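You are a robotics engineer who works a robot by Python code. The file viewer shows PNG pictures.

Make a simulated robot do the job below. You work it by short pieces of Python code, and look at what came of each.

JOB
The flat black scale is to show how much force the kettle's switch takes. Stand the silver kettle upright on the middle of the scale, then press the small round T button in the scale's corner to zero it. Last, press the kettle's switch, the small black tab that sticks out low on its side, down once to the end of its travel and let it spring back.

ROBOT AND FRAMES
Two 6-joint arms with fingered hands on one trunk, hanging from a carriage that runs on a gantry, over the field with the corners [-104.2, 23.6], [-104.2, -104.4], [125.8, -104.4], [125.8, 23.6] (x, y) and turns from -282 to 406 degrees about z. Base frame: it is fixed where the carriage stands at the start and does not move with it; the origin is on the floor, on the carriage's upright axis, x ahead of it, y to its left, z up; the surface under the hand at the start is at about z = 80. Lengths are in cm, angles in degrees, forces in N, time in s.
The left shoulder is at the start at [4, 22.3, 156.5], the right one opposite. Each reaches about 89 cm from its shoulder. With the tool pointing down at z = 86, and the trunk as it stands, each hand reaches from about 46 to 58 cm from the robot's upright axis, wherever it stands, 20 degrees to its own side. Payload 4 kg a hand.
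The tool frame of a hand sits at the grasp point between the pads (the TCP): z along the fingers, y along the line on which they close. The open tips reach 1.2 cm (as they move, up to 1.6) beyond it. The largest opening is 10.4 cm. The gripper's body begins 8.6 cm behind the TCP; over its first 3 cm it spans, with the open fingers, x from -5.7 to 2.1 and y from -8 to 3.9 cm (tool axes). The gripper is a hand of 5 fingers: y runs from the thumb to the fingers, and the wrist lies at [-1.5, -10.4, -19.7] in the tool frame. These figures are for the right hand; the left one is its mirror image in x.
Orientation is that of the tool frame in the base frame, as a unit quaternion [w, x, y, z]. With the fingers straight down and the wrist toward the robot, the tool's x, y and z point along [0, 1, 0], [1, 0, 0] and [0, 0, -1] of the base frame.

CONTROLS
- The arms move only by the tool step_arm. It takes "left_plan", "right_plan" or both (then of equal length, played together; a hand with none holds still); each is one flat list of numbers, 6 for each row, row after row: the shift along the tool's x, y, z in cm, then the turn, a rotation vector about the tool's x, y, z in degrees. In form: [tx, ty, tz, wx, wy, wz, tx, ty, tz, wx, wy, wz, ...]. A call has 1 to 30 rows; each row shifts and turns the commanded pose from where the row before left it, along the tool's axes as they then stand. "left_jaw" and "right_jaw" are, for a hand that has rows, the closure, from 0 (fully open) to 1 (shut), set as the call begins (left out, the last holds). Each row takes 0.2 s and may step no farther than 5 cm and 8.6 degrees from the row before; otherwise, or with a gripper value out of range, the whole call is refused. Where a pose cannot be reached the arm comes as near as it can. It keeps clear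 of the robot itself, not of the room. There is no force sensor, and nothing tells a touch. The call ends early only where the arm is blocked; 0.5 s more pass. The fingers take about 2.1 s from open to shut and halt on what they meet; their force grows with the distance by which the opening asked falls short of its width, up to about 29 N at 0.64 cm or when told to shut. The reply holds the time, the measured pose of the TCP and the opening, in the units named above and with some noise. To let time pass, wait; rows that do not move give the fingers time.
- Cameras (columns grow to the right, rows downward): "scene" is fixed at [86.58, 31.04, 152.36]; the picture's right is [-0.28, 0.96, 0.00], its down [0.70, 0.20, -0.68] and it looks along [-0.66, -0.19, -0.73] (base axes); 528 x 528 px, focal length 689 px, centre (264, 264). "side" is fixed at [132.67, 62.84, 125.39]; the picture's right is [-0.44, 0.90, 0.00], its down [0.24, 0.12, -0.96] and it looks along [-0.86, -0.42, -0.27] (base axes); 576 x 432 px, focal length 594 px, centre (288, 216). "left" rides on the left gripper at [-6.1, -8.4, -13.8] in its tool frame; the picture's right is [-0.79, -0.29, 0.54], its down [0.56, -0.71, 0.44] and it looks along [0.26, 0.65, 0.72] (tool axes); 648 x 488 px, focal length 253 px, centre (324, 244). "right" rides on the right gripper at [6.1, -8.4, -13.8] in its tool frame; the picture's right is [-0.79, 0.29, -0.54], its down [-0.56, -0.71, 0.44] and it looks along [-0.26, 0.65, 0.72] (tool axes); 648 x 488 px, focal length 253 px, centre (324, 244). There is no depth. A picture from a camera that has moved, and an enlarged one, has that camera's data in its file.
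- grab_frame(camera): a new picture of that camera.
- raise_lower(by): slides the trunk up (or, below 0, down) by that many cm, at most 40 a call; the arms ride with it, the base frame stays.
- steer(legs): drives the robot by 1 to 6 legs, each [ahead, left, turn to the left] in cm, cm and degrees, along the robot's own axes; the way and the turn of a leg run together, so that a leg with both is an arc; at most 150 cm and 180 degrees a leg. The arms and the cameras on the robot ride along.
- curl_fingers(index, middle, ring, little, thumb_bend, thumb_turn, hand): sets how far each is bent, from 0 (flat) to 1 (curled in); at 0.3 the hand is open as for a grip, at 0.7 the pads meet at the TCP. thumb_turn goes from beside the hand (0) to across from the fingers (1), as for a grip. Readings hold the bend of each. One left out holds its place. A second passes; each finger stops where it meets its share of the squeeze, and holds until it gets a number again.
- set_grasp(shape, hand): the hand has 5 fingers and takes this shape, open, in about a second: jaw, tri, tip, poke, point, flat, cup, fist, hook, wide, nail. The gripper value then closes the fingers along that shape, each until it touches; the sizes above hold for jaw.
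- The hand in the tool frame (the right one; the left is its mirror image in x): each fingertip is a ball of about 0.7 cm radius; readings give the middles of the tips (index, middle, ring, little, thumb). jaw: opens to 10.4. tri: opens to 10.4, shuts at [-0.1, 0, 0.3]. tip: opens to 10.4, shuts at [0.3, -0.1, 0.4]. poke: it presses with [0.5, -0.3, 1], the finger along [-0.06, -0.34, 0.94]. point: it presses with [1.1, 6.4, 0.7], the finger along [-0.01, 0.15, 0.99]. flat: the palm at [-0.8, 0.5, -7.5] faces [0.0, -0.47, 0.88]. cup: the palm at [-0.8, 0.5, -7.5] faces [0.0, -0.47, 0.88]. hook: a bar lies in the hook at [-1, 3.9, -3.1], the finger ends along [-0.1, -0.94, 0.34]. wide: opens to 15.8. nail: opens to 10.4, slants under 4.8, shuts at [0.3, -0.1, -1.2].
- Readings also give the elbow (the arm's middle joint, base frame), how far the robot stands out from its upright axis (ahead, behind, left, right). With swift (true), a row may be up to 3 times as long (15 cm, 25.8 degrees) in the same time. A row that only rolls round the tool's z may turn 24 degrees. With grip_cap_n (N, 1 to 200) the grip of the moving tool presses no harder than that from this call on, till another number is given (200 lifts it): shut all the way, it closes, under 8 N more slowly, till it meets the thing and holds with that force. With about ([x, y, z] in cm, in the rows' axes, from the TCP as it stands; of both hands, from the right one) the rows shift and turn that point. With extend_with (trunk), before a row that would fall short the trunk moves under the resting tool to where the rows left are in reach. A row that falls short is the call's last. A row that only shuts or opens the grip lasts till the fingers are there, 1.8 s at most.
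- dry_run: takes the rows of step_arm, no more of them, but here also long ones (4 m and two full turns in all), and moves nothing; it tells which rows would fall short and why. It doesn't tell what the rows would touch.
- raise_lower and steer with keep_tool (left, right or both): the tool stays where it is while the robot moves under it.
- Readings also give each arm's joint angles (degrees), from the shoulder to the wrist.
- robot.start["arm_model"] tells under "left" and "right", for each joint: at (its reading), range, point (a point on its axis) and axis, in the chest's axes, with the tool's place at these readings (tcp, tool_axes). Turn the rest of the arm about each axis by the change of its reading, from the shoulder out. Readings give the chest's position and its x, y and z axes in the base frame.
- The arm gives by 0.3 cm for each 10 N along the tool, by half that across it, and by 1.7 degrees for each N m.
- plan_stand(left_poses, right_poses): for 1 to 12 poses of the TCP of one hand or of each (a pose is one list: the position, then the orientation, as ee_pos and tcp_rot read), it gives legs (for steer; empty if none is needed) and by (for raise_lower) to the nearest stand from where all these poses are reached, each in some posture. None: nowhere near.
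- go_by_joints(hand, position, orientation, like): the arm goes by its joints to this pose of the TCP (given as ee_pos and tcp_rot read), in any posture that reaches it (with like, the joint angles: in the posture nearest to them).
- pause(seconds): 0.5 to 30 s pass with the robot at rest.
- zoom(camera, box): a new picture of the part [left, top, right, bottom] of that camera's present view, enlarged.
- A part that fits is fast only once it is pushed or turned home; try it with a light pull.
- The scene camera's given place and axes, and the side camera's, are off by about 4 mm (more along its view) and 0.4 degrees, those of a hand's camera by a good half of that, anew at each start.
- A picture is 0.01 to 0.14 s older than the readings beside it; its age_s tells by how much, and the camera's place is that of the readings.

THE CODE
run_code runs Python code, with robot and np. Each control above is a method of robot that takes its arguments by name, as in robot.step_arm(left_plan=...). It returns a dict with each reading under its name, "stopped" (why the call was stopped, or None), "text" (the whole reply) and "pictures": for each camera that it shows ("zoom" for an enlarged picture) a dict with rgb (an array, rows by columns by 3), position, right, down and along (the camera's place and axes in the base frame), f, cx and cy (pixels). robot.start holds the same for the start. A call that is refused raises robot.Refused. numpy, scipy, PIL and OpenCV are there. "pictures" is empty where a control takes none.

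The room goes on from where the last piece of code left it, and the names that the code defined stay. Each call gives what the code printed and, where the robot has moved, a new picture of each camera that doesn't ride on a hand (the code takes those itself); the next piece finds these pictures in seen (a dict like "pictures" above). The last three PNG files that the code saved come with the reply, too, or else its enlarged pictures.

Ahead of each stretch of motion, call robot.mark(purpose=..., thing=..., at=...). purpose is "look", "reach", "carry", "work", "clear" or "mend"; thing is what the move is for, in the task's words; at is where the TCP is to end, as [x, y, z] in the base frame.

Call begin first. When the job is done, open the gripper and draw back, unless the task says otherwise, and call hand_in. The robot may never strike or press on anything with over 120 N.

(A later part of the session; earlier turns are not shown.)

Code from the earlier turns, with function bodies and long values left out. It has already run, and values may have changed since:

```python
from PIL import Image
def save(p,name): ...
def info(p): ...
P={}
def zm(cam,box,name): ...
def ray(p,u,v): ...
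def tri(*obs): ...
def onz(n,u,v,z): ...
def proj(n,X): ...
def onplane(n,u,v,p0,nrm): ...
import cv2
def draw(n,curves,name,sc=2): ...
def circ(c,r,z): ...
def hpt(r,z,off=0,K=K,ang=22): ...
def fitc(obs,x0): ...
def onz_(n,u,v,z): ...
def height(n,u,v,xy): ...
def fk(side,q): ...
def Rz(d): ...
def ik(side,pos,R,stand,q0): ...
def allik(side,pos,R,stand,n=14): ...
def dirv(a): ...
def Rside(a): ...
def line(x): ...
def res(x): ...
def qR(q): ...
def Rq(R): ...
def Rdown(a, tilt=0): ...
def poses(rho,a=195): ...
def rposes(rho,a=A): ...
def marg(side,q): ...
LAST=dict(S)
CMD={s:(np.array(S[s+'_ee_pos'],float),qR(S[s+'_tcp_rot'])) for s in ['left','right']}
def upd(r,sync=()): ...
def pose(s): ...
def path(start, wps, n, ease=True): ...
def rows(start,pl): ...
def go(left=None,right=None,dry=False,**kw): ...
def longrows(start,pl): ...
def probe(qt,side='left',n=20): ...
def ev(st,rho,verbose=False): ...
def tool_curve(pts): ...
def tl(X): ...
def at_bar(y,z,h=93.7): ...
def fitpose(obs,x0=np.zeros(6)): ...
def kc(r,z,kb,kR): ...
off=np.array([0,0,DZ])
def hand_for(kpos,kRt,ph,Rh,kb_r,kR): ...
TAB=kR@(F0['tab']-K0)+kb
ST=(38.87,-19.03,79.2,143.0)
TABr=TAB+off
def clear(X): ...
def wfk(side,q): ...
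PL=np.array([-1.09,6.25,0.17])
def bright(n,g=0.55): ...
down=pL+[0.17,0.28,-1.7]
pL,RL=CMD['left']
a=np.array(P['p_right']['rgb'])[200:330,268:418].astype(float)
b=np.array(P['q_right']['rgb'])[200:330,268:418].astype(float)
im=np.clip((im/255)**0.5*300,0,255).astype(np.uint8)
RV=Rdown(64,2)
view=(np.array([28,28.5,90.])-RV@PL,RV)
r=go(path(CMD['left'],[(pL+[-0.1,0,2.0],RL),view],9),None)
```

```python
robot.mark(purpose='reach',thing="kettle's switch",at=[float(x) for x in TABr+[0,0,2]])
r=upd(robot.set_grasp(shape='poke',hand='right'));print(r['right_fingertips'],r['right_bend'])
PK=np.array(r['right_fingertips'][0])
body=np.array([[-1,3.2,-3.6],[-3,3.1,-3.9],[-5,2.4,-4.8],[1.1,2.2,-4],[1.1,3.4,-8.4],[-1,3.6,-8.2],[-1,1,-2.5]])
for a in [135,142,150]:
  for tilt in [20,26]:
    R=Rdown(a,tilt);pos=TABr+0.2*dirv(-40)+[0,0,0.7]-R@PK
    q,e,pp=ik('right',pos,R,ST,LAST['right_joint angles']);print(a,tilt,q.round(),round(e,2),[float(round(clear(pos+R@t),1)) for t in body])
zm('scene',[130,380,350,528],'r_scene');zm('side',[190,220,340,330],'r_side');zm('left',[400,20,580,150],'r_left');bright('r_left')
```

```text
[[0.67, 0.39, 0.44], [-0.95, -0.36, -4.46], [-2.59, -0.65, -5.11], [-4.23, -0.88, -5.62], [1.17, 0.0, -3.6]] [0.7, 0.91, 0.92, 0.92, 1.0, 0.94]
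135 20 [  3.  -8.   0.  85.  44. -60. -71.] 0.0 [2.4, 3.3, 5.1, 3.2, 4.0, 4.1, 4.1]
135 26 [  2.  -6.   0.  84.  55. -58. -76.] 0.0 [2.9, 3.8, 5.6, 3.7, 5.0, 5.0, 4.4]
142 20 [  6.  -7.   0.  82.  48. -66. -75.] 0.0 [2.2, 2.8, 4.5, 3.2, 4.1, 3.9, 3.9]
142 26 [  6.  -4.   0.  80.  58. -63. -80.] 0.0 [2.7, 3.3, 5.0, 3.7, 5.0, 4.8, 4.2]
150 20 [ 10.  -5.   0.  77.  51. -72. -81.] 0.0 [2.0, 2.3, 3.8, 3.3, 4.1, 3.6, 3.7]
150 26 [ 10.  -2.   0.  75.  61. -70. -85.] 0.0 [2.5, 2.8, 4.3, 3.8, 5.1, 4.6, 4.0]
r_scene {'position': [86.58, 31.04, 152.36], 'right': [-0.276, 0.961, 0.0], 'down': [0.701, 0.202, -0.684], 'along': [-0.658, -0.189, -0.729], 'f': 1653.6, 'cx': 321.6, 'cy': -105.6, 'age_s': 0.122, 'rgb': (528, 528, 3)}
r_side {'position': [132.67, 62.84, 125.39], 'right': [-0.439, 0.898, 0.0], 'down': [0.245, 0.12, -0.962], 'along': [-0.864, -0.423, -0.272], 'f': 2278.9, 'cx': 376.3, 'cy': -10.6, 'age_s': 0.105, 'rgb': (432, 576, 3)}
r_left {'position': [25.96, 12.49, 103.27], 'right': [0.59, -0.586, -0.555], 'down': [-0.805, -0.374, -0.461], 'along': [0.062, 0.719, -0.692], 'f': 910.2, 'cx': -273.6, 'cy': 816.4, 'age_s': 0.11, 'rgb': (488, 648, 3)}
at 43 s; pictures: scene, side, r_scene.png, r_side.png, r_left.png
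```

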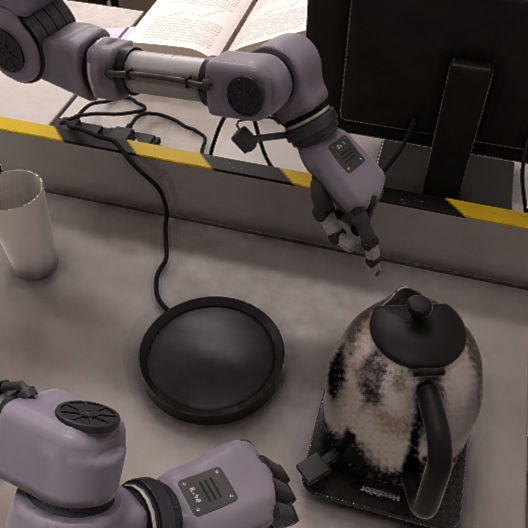

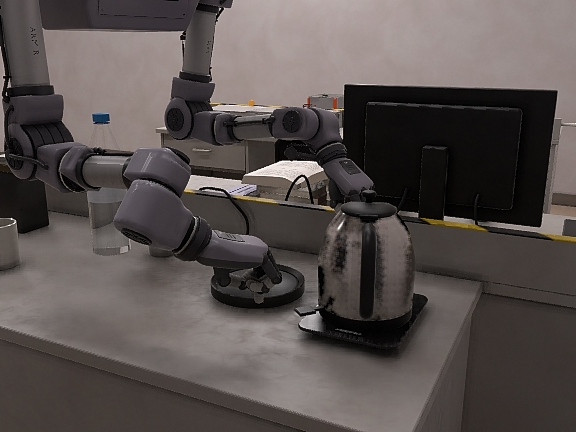

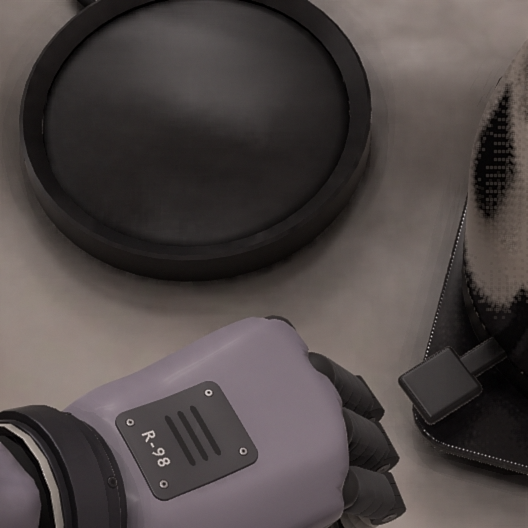

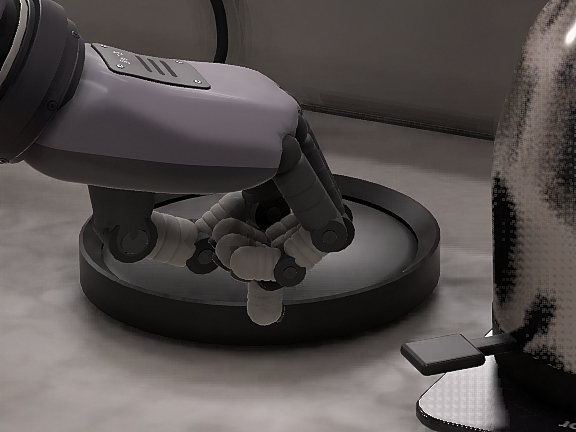

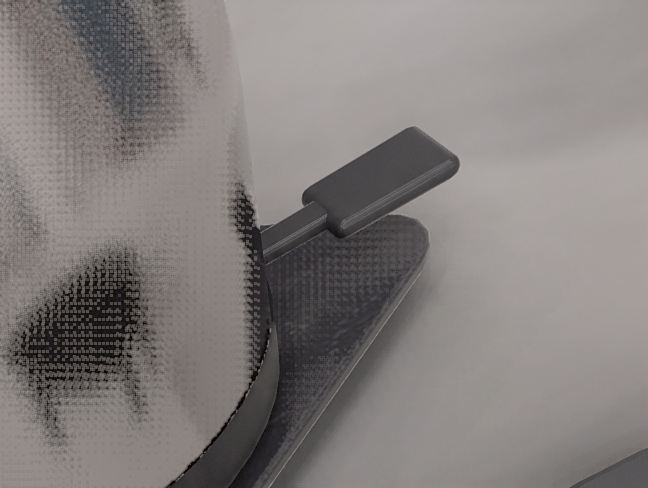

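```python
RB=Rdown(142,23)
cont=TABr+[0,0,0.7]-RB@PK
pl=path(CMD['right'],[(cont+1.5*dirv(-38)+[0,0,1.9],RB),(cont+[0,0,0.8],RB)],8)
txt=robot.dry_run(right_plan=rows(CMD['right'],pl))['text'];print(txt)
def views(tag):
    zm('side',[280,275,352,329],tag+'_s');zm('left',[470,20,570,95],tag+'_l');zm('left',[325,175,395,227],tag+'_d')
    ims=[np.clip((np.array(P[tag+x]['rgb']).astype(float)/255)**0.6*255,0,255).astype(np.uint8) for x in ['_s','_l','_d']]
    ims=[cv2.resize(i,(576,432)) for i in ims]
    Image.fromarray(np.concatenate(ims,1)).save(tag+'.png')
    import os
    for x in ['_s','_l','_d']: os.remove(tag+x+'.png')
if 'fall short' not in txt:
    robot.mark(purpose='reach',thing="kettle's switch",at=[float(x) for x in pl[-1][0]])
    r=go(None,pl);print(r['right_fingertips'])
    views('v0')
    p,R=pose('right');tip=p+R@np.array(r['right_fingertips'][0]);print(tip,TABr)
    for nme in ['v0_s','v0_l']: print(proj(nme,tip-off),proj(nme,TAB))
```

```text
every row is in reach
right fingertips at the last pose, as now bent (base frame): [[52.4, 26.7, 85.8], [55.5, 26.3, 90.0], [56.9, 27.3, 90.4], [58.2, 28.3, 90.8], [53.6, 25.1, 89.4]]
right at [53.13 26.85 85.87] err [-0.11  0.06 -0.23] rot err [-0.5   0.15 -0.24] q [5.9, -5.8, 0.0, 82.4, 51.6, -65.1, -76.1]
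stopped: None t 45.1 chest [38.85, -19.0, 142.98]
[[0.51, 0.02, 0.3], [-1.05, -0.37, -4.73], [-2.6, -0.76, -5.47], [-4.2, -0.96, -6.11], [0.58, -0.34, -4.09]]
v0_s {'position': [132.67, 62.84, 125.39], 'right': [-0.439, 0.898, 0.0], 'down': [0.245, 0.12, -0.962], 'along': [-0.864, -0.423, -0.272], 'f': 4747.6, 'cx': 64.0, 'cy': -472.0, 'age_s': 0.112, 'rgb': (432, 576, 3)}
v0_l {'position': [25.95, 12.49, 103.26], 'right': [0.59, -0.586, -0.556], 'down': [-0.805, -0.374, -0.46], 'along': [0.062, 0.719, -0.692], 'f': 1638.3, 'cx': -946.1, 'cy': 1452.5, 'age_s': 0.118, 'rgb': (488, 648, 3)}
v0_d {'position': [25.95, 12.49, 103.26], 'right': [0.59, -0.586, -0.556], 'down': [-0.805, -0.374, -0.46], 'along': [0.062, 0.719, -0.692], 'f': 2340.5, 'cx': -9.3, 'cy': 642.1, 'age_s': 0.118, 'rgb': (488, 648, 3)}
[52.71 26.53 85.61] [52.41 26.59 84.35]
[188.69 223.28] [197.19 275.72]
[240.82 145.43] [229.92 246.22]
at 45 s; pictures: scene, side, v0.png
```

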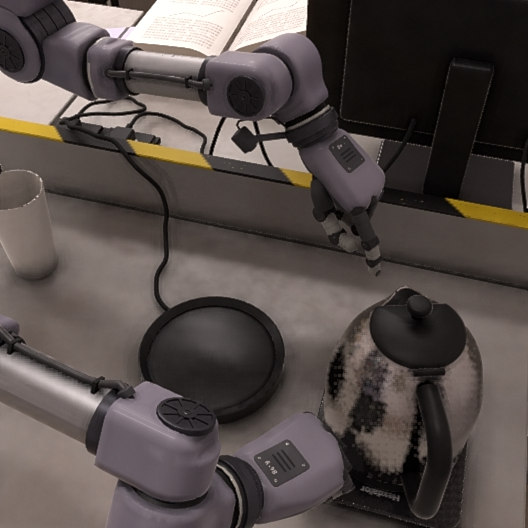

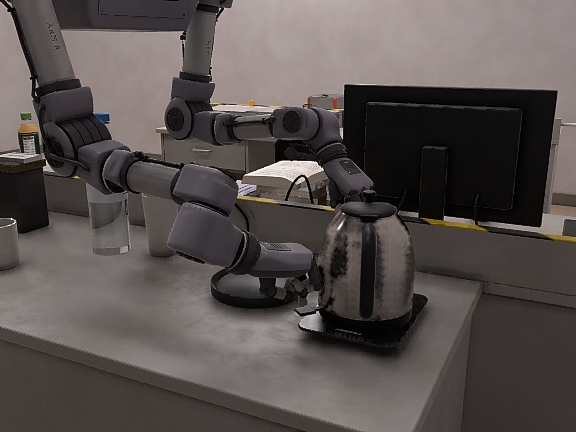

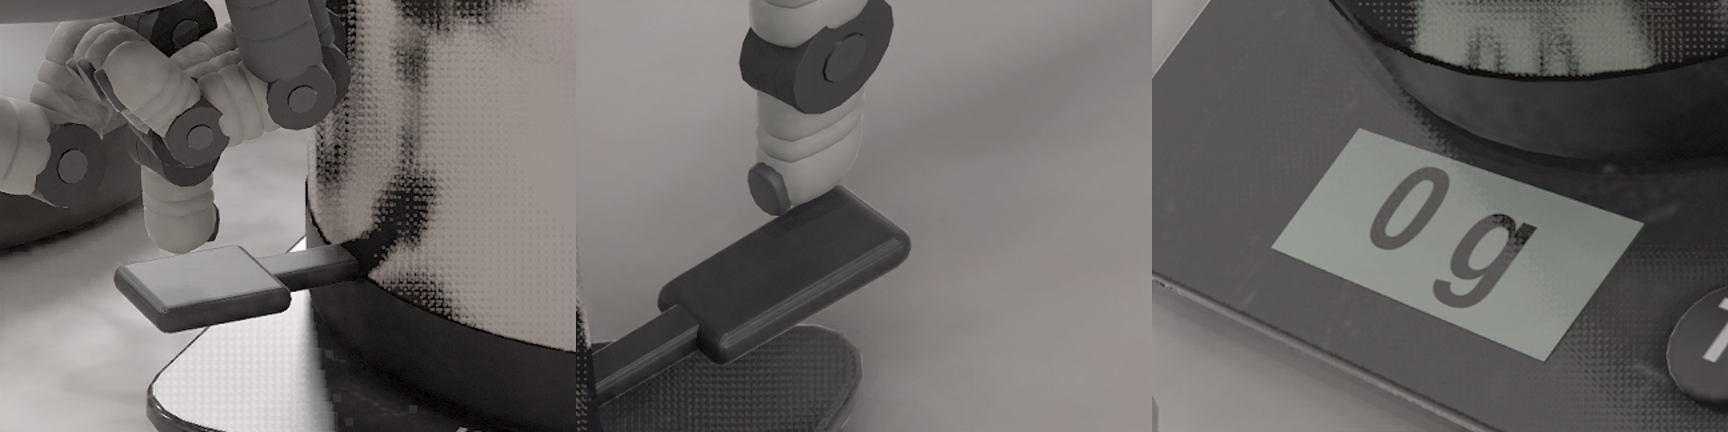

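```python
pR,RR=CMD['right']
base=pR+0.45*dirv(142)
robot.mark(purpose='work',thing="kettle's switch",at=[float(x) for x in base+[0,0,-1.9]])
r=go(None,[(pR+0.3*dirv(142)+[0,0,-0.2],RR),(base+[0,0,-0.5],RR),(base+[0,0,-0.8],RR),(base+[0,0,-1.1],RR),(base+[0,0,-1.35],RR)]);print(r['right_fingertips'][0])
views('v1')
```

```text
right at [52.7  27.05 84.73] err [-0.18 -0.02 -0.02] rot err [-0.47  0.03 -0.31] q [6.8, -5.9, 0.0, 78.8, 52.4, -63.4, -78.3]
stopped: None t 46.6 chest [38.86, -18.99, 142.98]
[0.51, 0.02, 0.3]
v1_s {'position': [132.67, 62.84, 125.39], 'right': [-0.439, 0.898, 0.0], 'down': [0.245, 0.12, -0.962], 'along': [-0.864, -0.423, -0.272], 'f': 4747.6, 'cx': 64.0, 'cy': -472.0, 'age_s': 0.122, 'rgb': (432, 576, 3)}
v1_l {'position': [25.95, 12.49, 103.26], 'right': [0.59, -0.586, -0.556], 'down': [-0.805, -0.374, -0.461], 'along': [0.062, 0.719, -0.692], 'f': 1638.3, 'cx': -946.1, 'cy': 1452.5, 'age_s': 0.094, 'rgb': (488, 648, 3)}
v1_d {'position': [25.95, 12.49, 103.26], 'right': [0.59, -0.586, -0.556], 'down': [-0.805, -0.374, -0.461], 'along': [0.062, 0.719, -0.692], 'f': 2340.5, 'cx': -9.3, 'cy': 642.1, 'age_s': 0.094, 'rgb': (488, 648, 3)}
at 47 s; pictures: scene, side, v1.png
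```

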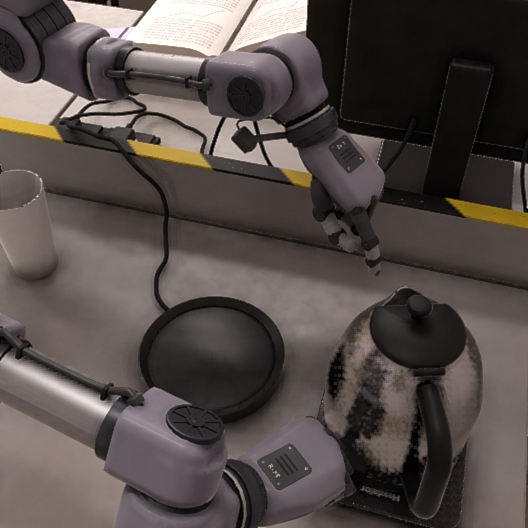

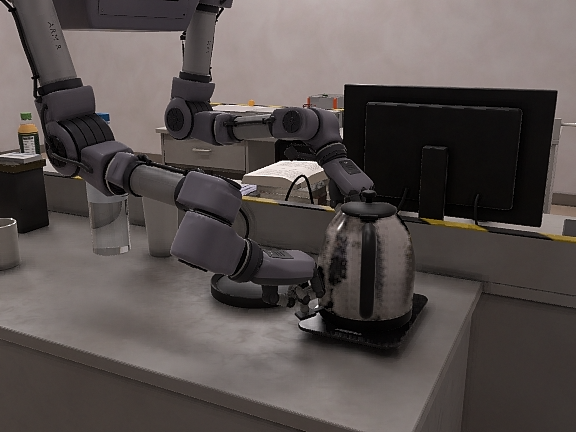

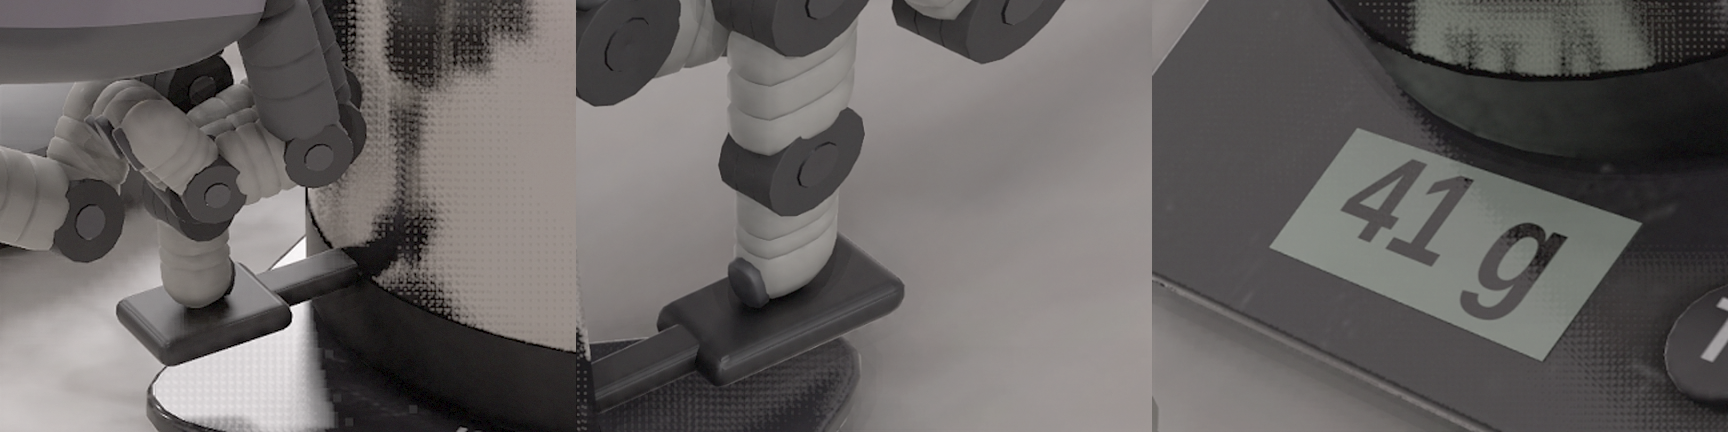

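```python
r=go(None,[(base+0.04*dirv(142)+[0,0,-1.55],RR),(base+0.08*dirv(142)+[0,0,-1.75],RR)]);print(r['right_fingertips'][0])
views('v2')
```

```text
right at [52.79 27.27 84.26] err [-0.03  0.15 -0.09] rot err [-0.45  0.3  -0.23] q [7.2, -5.9, 0.0, 77.8, 52.7, -63.0, -78.8]
stopped: None t 47.2 chest [38.86, -19.0, 142.99]
[0.45, -0.12, 0.31]
v2_s {'position': [132.67, 62.84, 125.39], 'right': [-0.439, 0.898, 0.0], 'down': [0.245, 0.12, -0.962], 'along': [-0.864, -0.423, -0.272], 'f': 4747.6, 'cx': 64.0, 'cy': -472.0, 'age_s': 0.102, 'rgb': (432, 576, 3)}
v2_l {'position': [25.96, 12.49, 103.27], 'right': [0.59, -0.586, -0.556], 'down': [-0.805, -0.374, -0.461], 'along': [0.062, 0.719, -0.692], 'f': 1638.3, 'cx': -946.1, 'cy': 1452.5, 'age_s': 0.108, 'rgb': (488, 648, 3)}
v2_d {'position': [25.96, 12.49, 103.27], 'right': [0.59, -0.586, -0.556], 'down': [-0.805, -0.374, -0.461], 'along': [0.062, 0.719, -0.692], 'f': 2340.5, 'cx': -9.3, 'cy': 642.1, 'age_s': 0.108, 'rgb': (488, 648, 3)}
at 47 s; pictures: scene, side, v2.png
```

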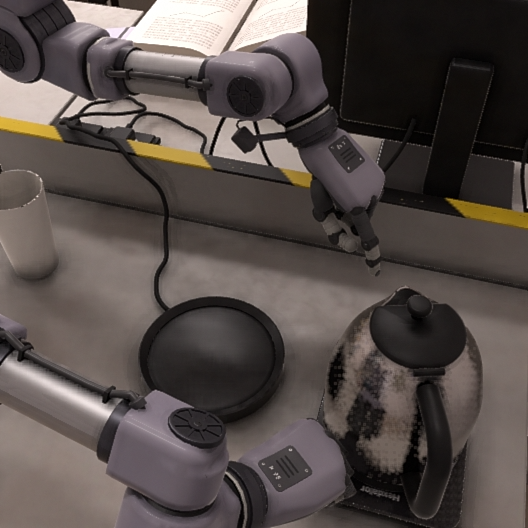

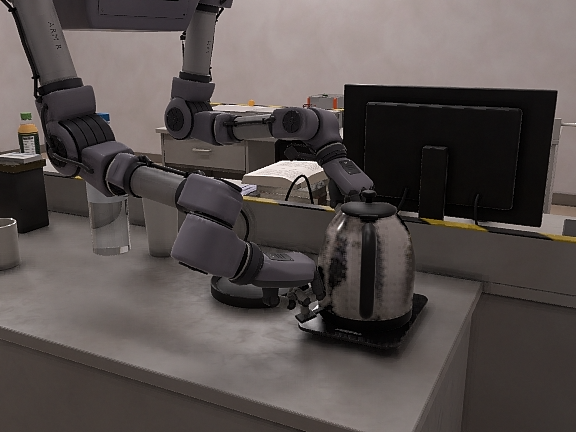

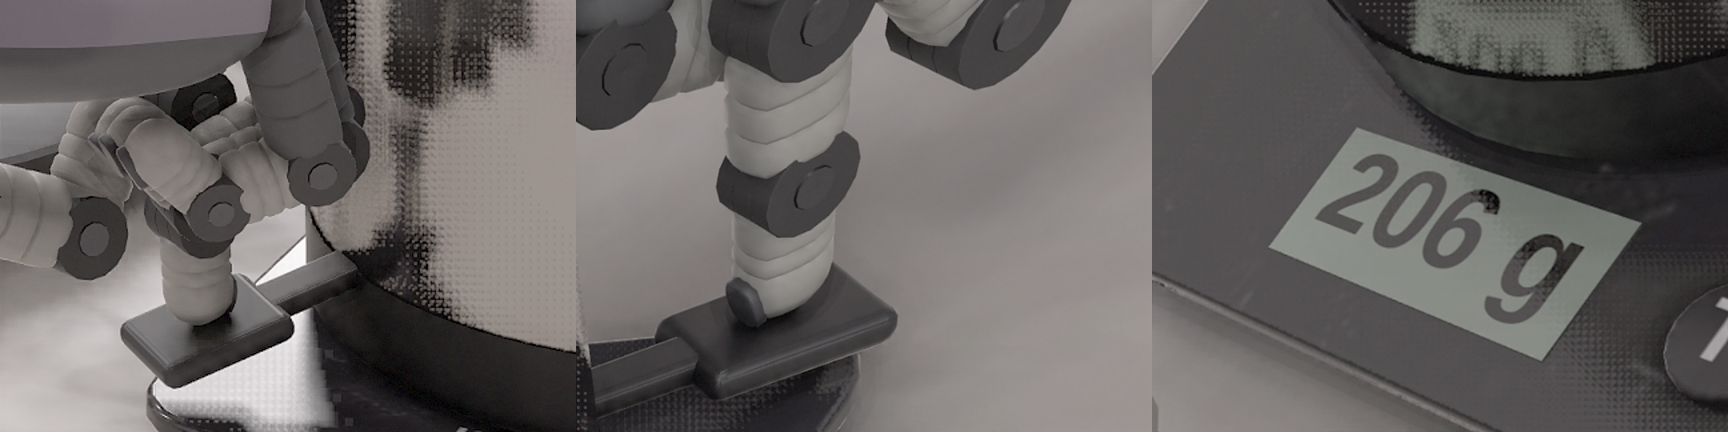

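```python
r=go(None,[(base+0.12*dirv(142)+[0,0,-1.95],RR)]);print(r['right_fingertips'][0])
views('v3')
```

```text
right at [52.79 27.28 84.25] err [0.   0.14 0.1 ] rot err [-0.45  0.3  -0.23] q [7.2, -5.9, 0.0, 77.7, 52.8, -62.9, -78.9]
stopped: None t 47.5 chest [38.86, -19.0, 142.99]
[0.45, -0.12, 0.31]
v3_s {'position': [132.67, 62.84, 125.39], 'right': [-0.439, 0.898, 0.0], 'down': [0.245, 0.12, -0.962], 'along': [-0.864, -0.423, -0.272], 'f': 4747.6, 'cx': 64.0, 'cy': -472.0, 'age_s': 0.101, 'rgb': (432, 576, 3)}
v3_l {'position': [25.96, 12.49, 103.26], 'right': [0.59, -0.586, -0.555], 'down': [-0.805, -0.374, -0.461], 'along': [0.062, 0.719, -0.692], 'f': 1638.3, 'cx': -946.1, 'cy': 1452.5, 'age_s': 0.106, 'rgb': (488, 648, 3)}
v3_d {'position': [25.96, 12.49, 103.26], 'right': [0.59, -0.586, -0.555], 'down': [-0.805, -0.374, -0.461], 'along': [0.062, 0.719, -0.692], 'f': 2340.5, 'cx': -9.3, 'cy': 642.1, 'age_s': 0.106, 'rgb': (488, 648, 3)}
at 48 s; pictures: scene, side, v3.png
```

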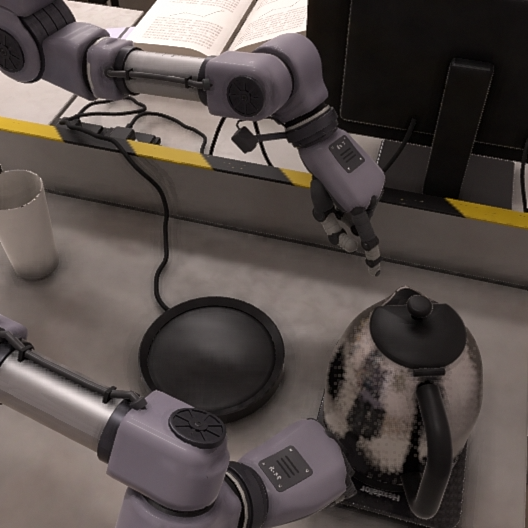

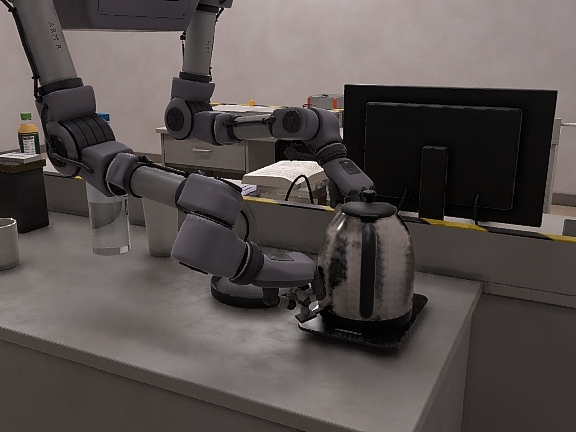

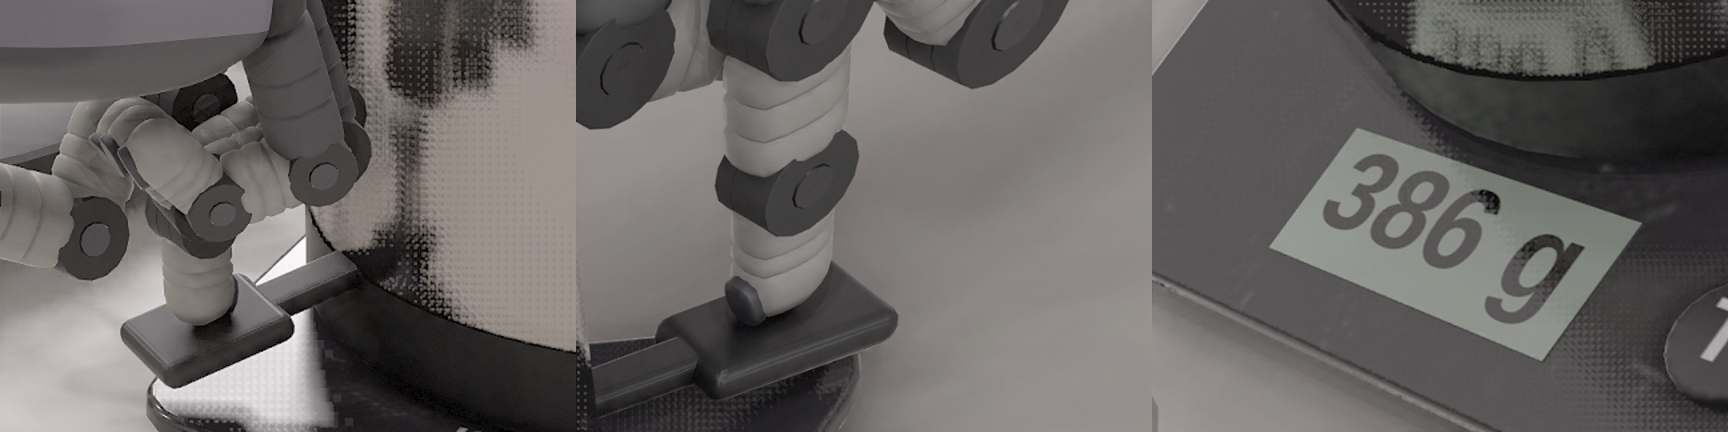

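```python
views('v4')
def shift(a,b,box):
    x0,y0,x1,y1=box
    A=cv2.cvtColor(np.array(P[a]['rgb']).astype(np.uint8),cv2.COLOR_RGB2GRAY)[y0:y1,x0:x1].astype(np.float32)
    Bm=cv2.cvtColor(np.array(P[b]['rgb']).astype(np.uint8),cv2.COLOR_RGB2GRAY)[y0:y1,x0:x1].astype(np.float32)
    W=np.eye(2,3,dtype=np.float32);_,W=cv2.findTransformECC(A,Bm,W,cv2.MOTION_TRANSLATION);return W[:,2]
print('tab px',shift('v2_s','v4_s',(110,320,200,395)),'kettle px',shift('v0_s','v4_s',(380,270,570,370)))
```

```text
v4_s {'position': [132.67, 62.84, 125.39], 'right': [-0.439, 0.898, 0.0], 'down': [0.245, 0.12, -0.962], 'along': [-0.864, -0.423, -0.272], 'f': 4747.6, 'cx': 64.0, 'cy': -472.0, 'age_s': 0.101, 'rgb': (432, 576, 3)}
v4_l {'position': [25.96, 12.49, 103.26], 'right': [0.59, -0.586, -0.555], 'down': [-0.805, -0.374, -0.461], 'along': [0.062, 0.719, -0.692], 'f': 1638.3, 'cx': -946.1, 'cy': 1452.5, 'age_s': 0.106, 'rgb': (488, 648, 3)}
v4_d {'position': [25.96, 12.49, 103.26], 'right': [0.59, -0.586, -0.555], 'down': [-0.805, -0.374, -0.461], 'along': [0.062, 0.719, -0.692], 'f': 2340.5, 'cx': -9.3, 'cy': 642.1, 'age_s': 0.106, 'rgb': (488, 648, 3)}
tab px [ 0.05 -0.03] kettle px [0.26 0.25]
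at 48 s; pictures: v4.png
```

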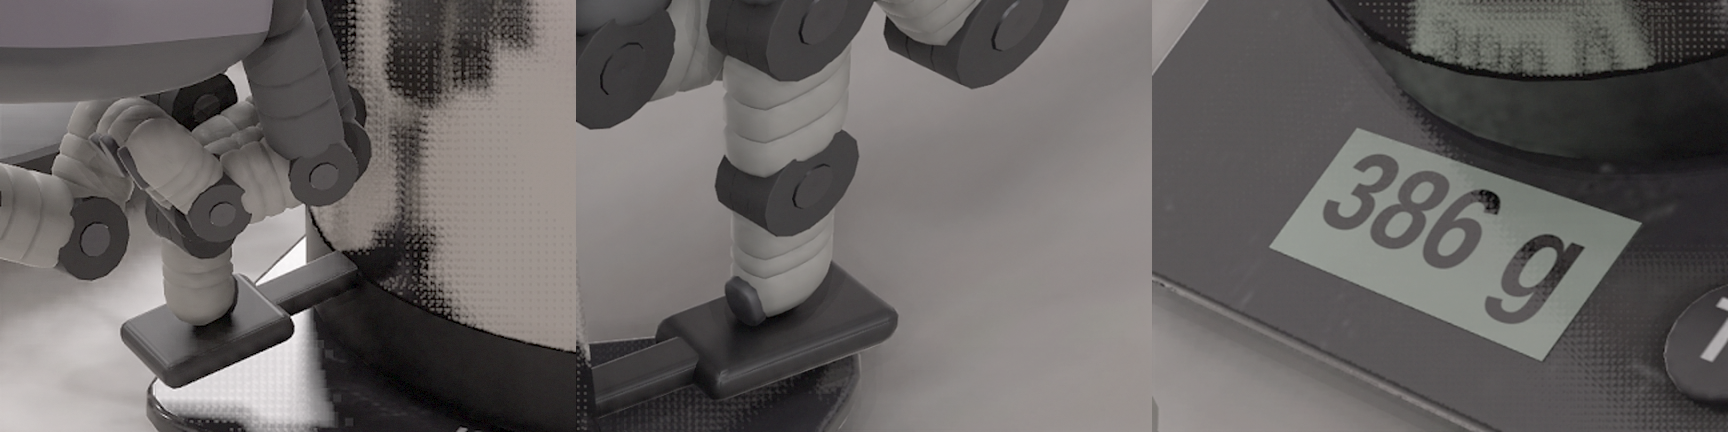

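```python
pR,RR=CMD['right'];pL,RL=CMD['left']
endR=pR+10*dirv(-55)+[0,0,11]
n=12
plR=path(CMD['right'],[(pR+[0,0,2.6],RR),(pR+2*dirv(-45)+[0,0,6],RR),(endR,RR)],n)
plL=path(CMD['left'],[(pL+[-1,-3,7],RL)],n)
txt=robot.dry_run(left_plan=rows(CMD['left'],plL),right_plan=rows(CMD['right'],plR))['text'];print(txt)
if 'fall short' not in txt:
    robot.mark(purpose='clear',thing="kettle's switch",at=[float(x) for x in endR])
    r=go(plL,plR)
    zm('side',[280,275,352,329],'w_s');print('tab px vs before the press',shift('v0_s','w_s',(105,262,300,345)))
    zm('left',[300,120,600,330],'w_l');bright('w_l')
```

```text
every row is in reach
left fingertips at the last pose, as now bent (base frame): [[27.0, 25.4, 97.0], [22.0, 19.9, 102.5], [20.4, 20.4, 103.1], [18.9, 21.0, 103.5], [26.2, 22.2, 99.6]]
right fingertips at the last pose, as now bent (base frame): [[58.2, 18.7, 94.8], [60.9, 18.5, 99.3], [62.3, 19.4, 99.9], [63.7, 20.3, 100.3], [59.6, 17.4, 98.8]]
left at [23.26 20.37 96.82] err [-0.02  0.01 -0.13] rot err [0.36 0.02 0.1 ] q [-20.0, -4.6, 0.0, 130.0, 7.3, -72.5, -18.2]
right at [58.49 19.06 95.09] err [-0.03  0.11 -0.06] rot err [-0.44  0.07  0.22] q [-7.4, 4.8, 0.0, 113.1, 56.7, -74.5, -60.7]
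stopped: None t 50.4 chest [38.85, -19.0, 142.98]
w_s {'position': [132.67, 62.84, 125.39], 'right': [-0.439, 0.898, 0.0], 'down': [0.245, 0.12, -0.962], 'along': [-0.864, -0.423, -0.272], 'f': 4747.6, 'cx': 64.0, 'cy': -472.0, 'age_s': 0.104, 'rgb': (432, 576, 3)}
tab px vs before the press [0.07 0.22]
w_l {'position': [24.79, 9.58, 110.27], 'right': [0.589, -0.585, -0.557], 'down': [-0.806, -0.373, -0.46], 'along': [0.062, 0.72, -0.691], 'f': 546.1, 'cx': 51.8, 'cy': 285.0, 'age_s': 0.11, 'rgb': (488, 648, 3)}
at 50 s; pictures: scene, side, w_s.png, w_l.png
```

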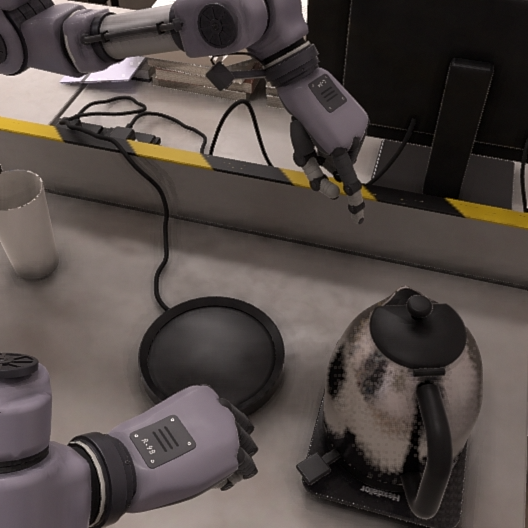

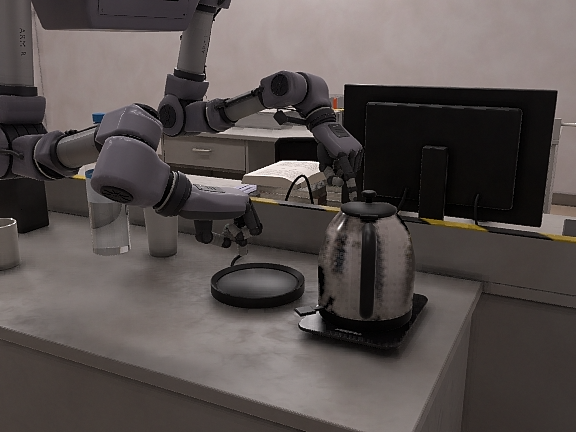

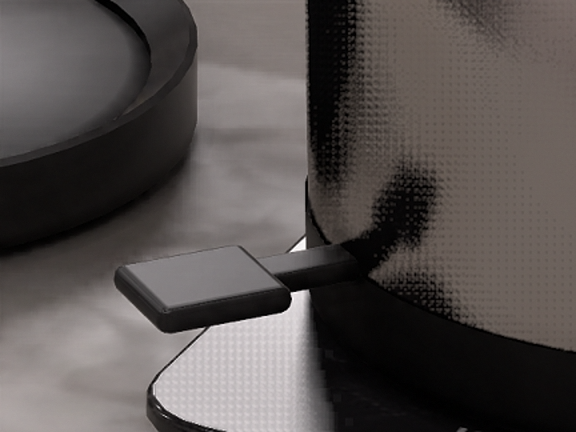

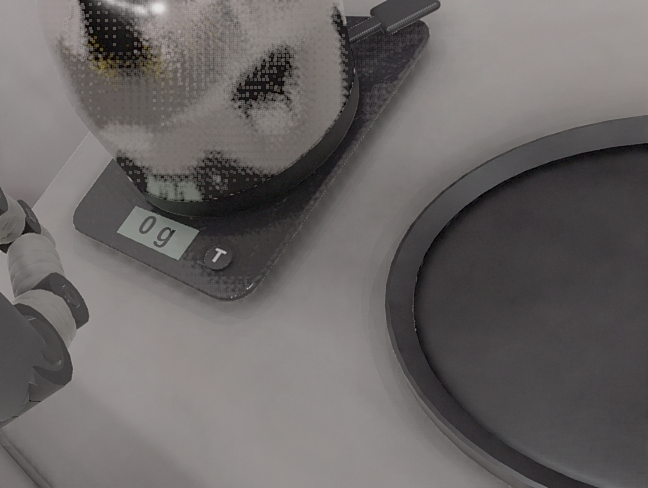

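```python
robot.mark(purpose='clear',thing="kettle's switch",at=[float(x) for x in CMD['right'][0]])
r=upd(robot.set_grasp(shape='jaw',hand='right'));r=upd(robot.set_grasp(shape='jaw',hand='left'))
print(r['left_opening'],r['right_opening'],r['stopped'])
zm('left',[300,120,600,330],'x_l');bright('x_l')
```

```text
9.47 9.81 None
x_l {'position': [24.8, 9.6, 110.26], 'right': [0.589, -0.586, -0.557], 'down': [-0.806, -0.373, -0.46], 'along': [0.062, 0.72, -0.692], 'f': 546.1, 'cx': 51.8, 'cy': 285.0, 'age_s': 0.112, 'rgb': (488, 648, 3)}
at 52 s; pictures: scene, side, x_l.png
```

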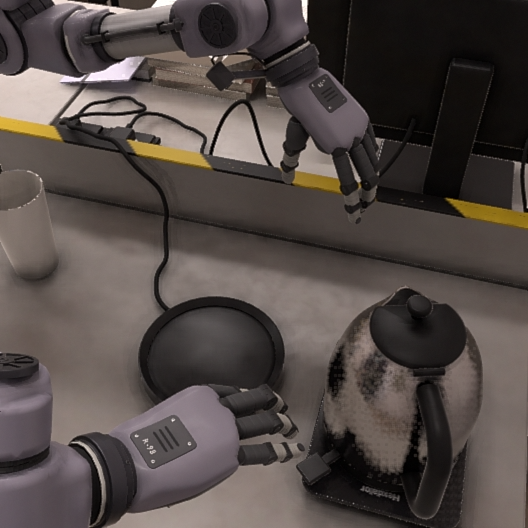

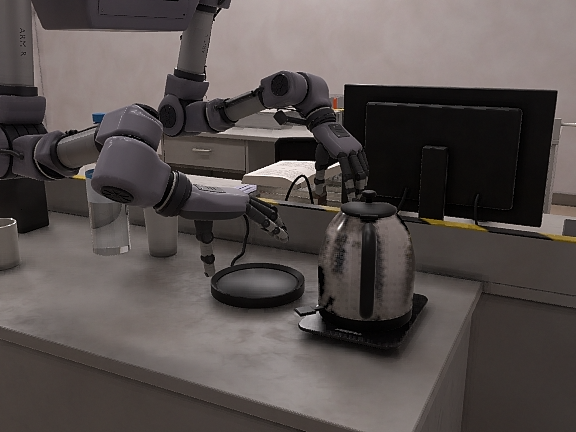

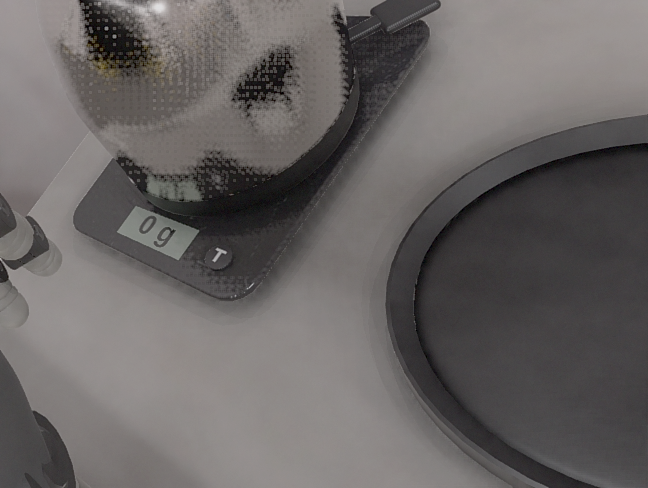

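Request:
hand_in()

```text
Handed in.
```

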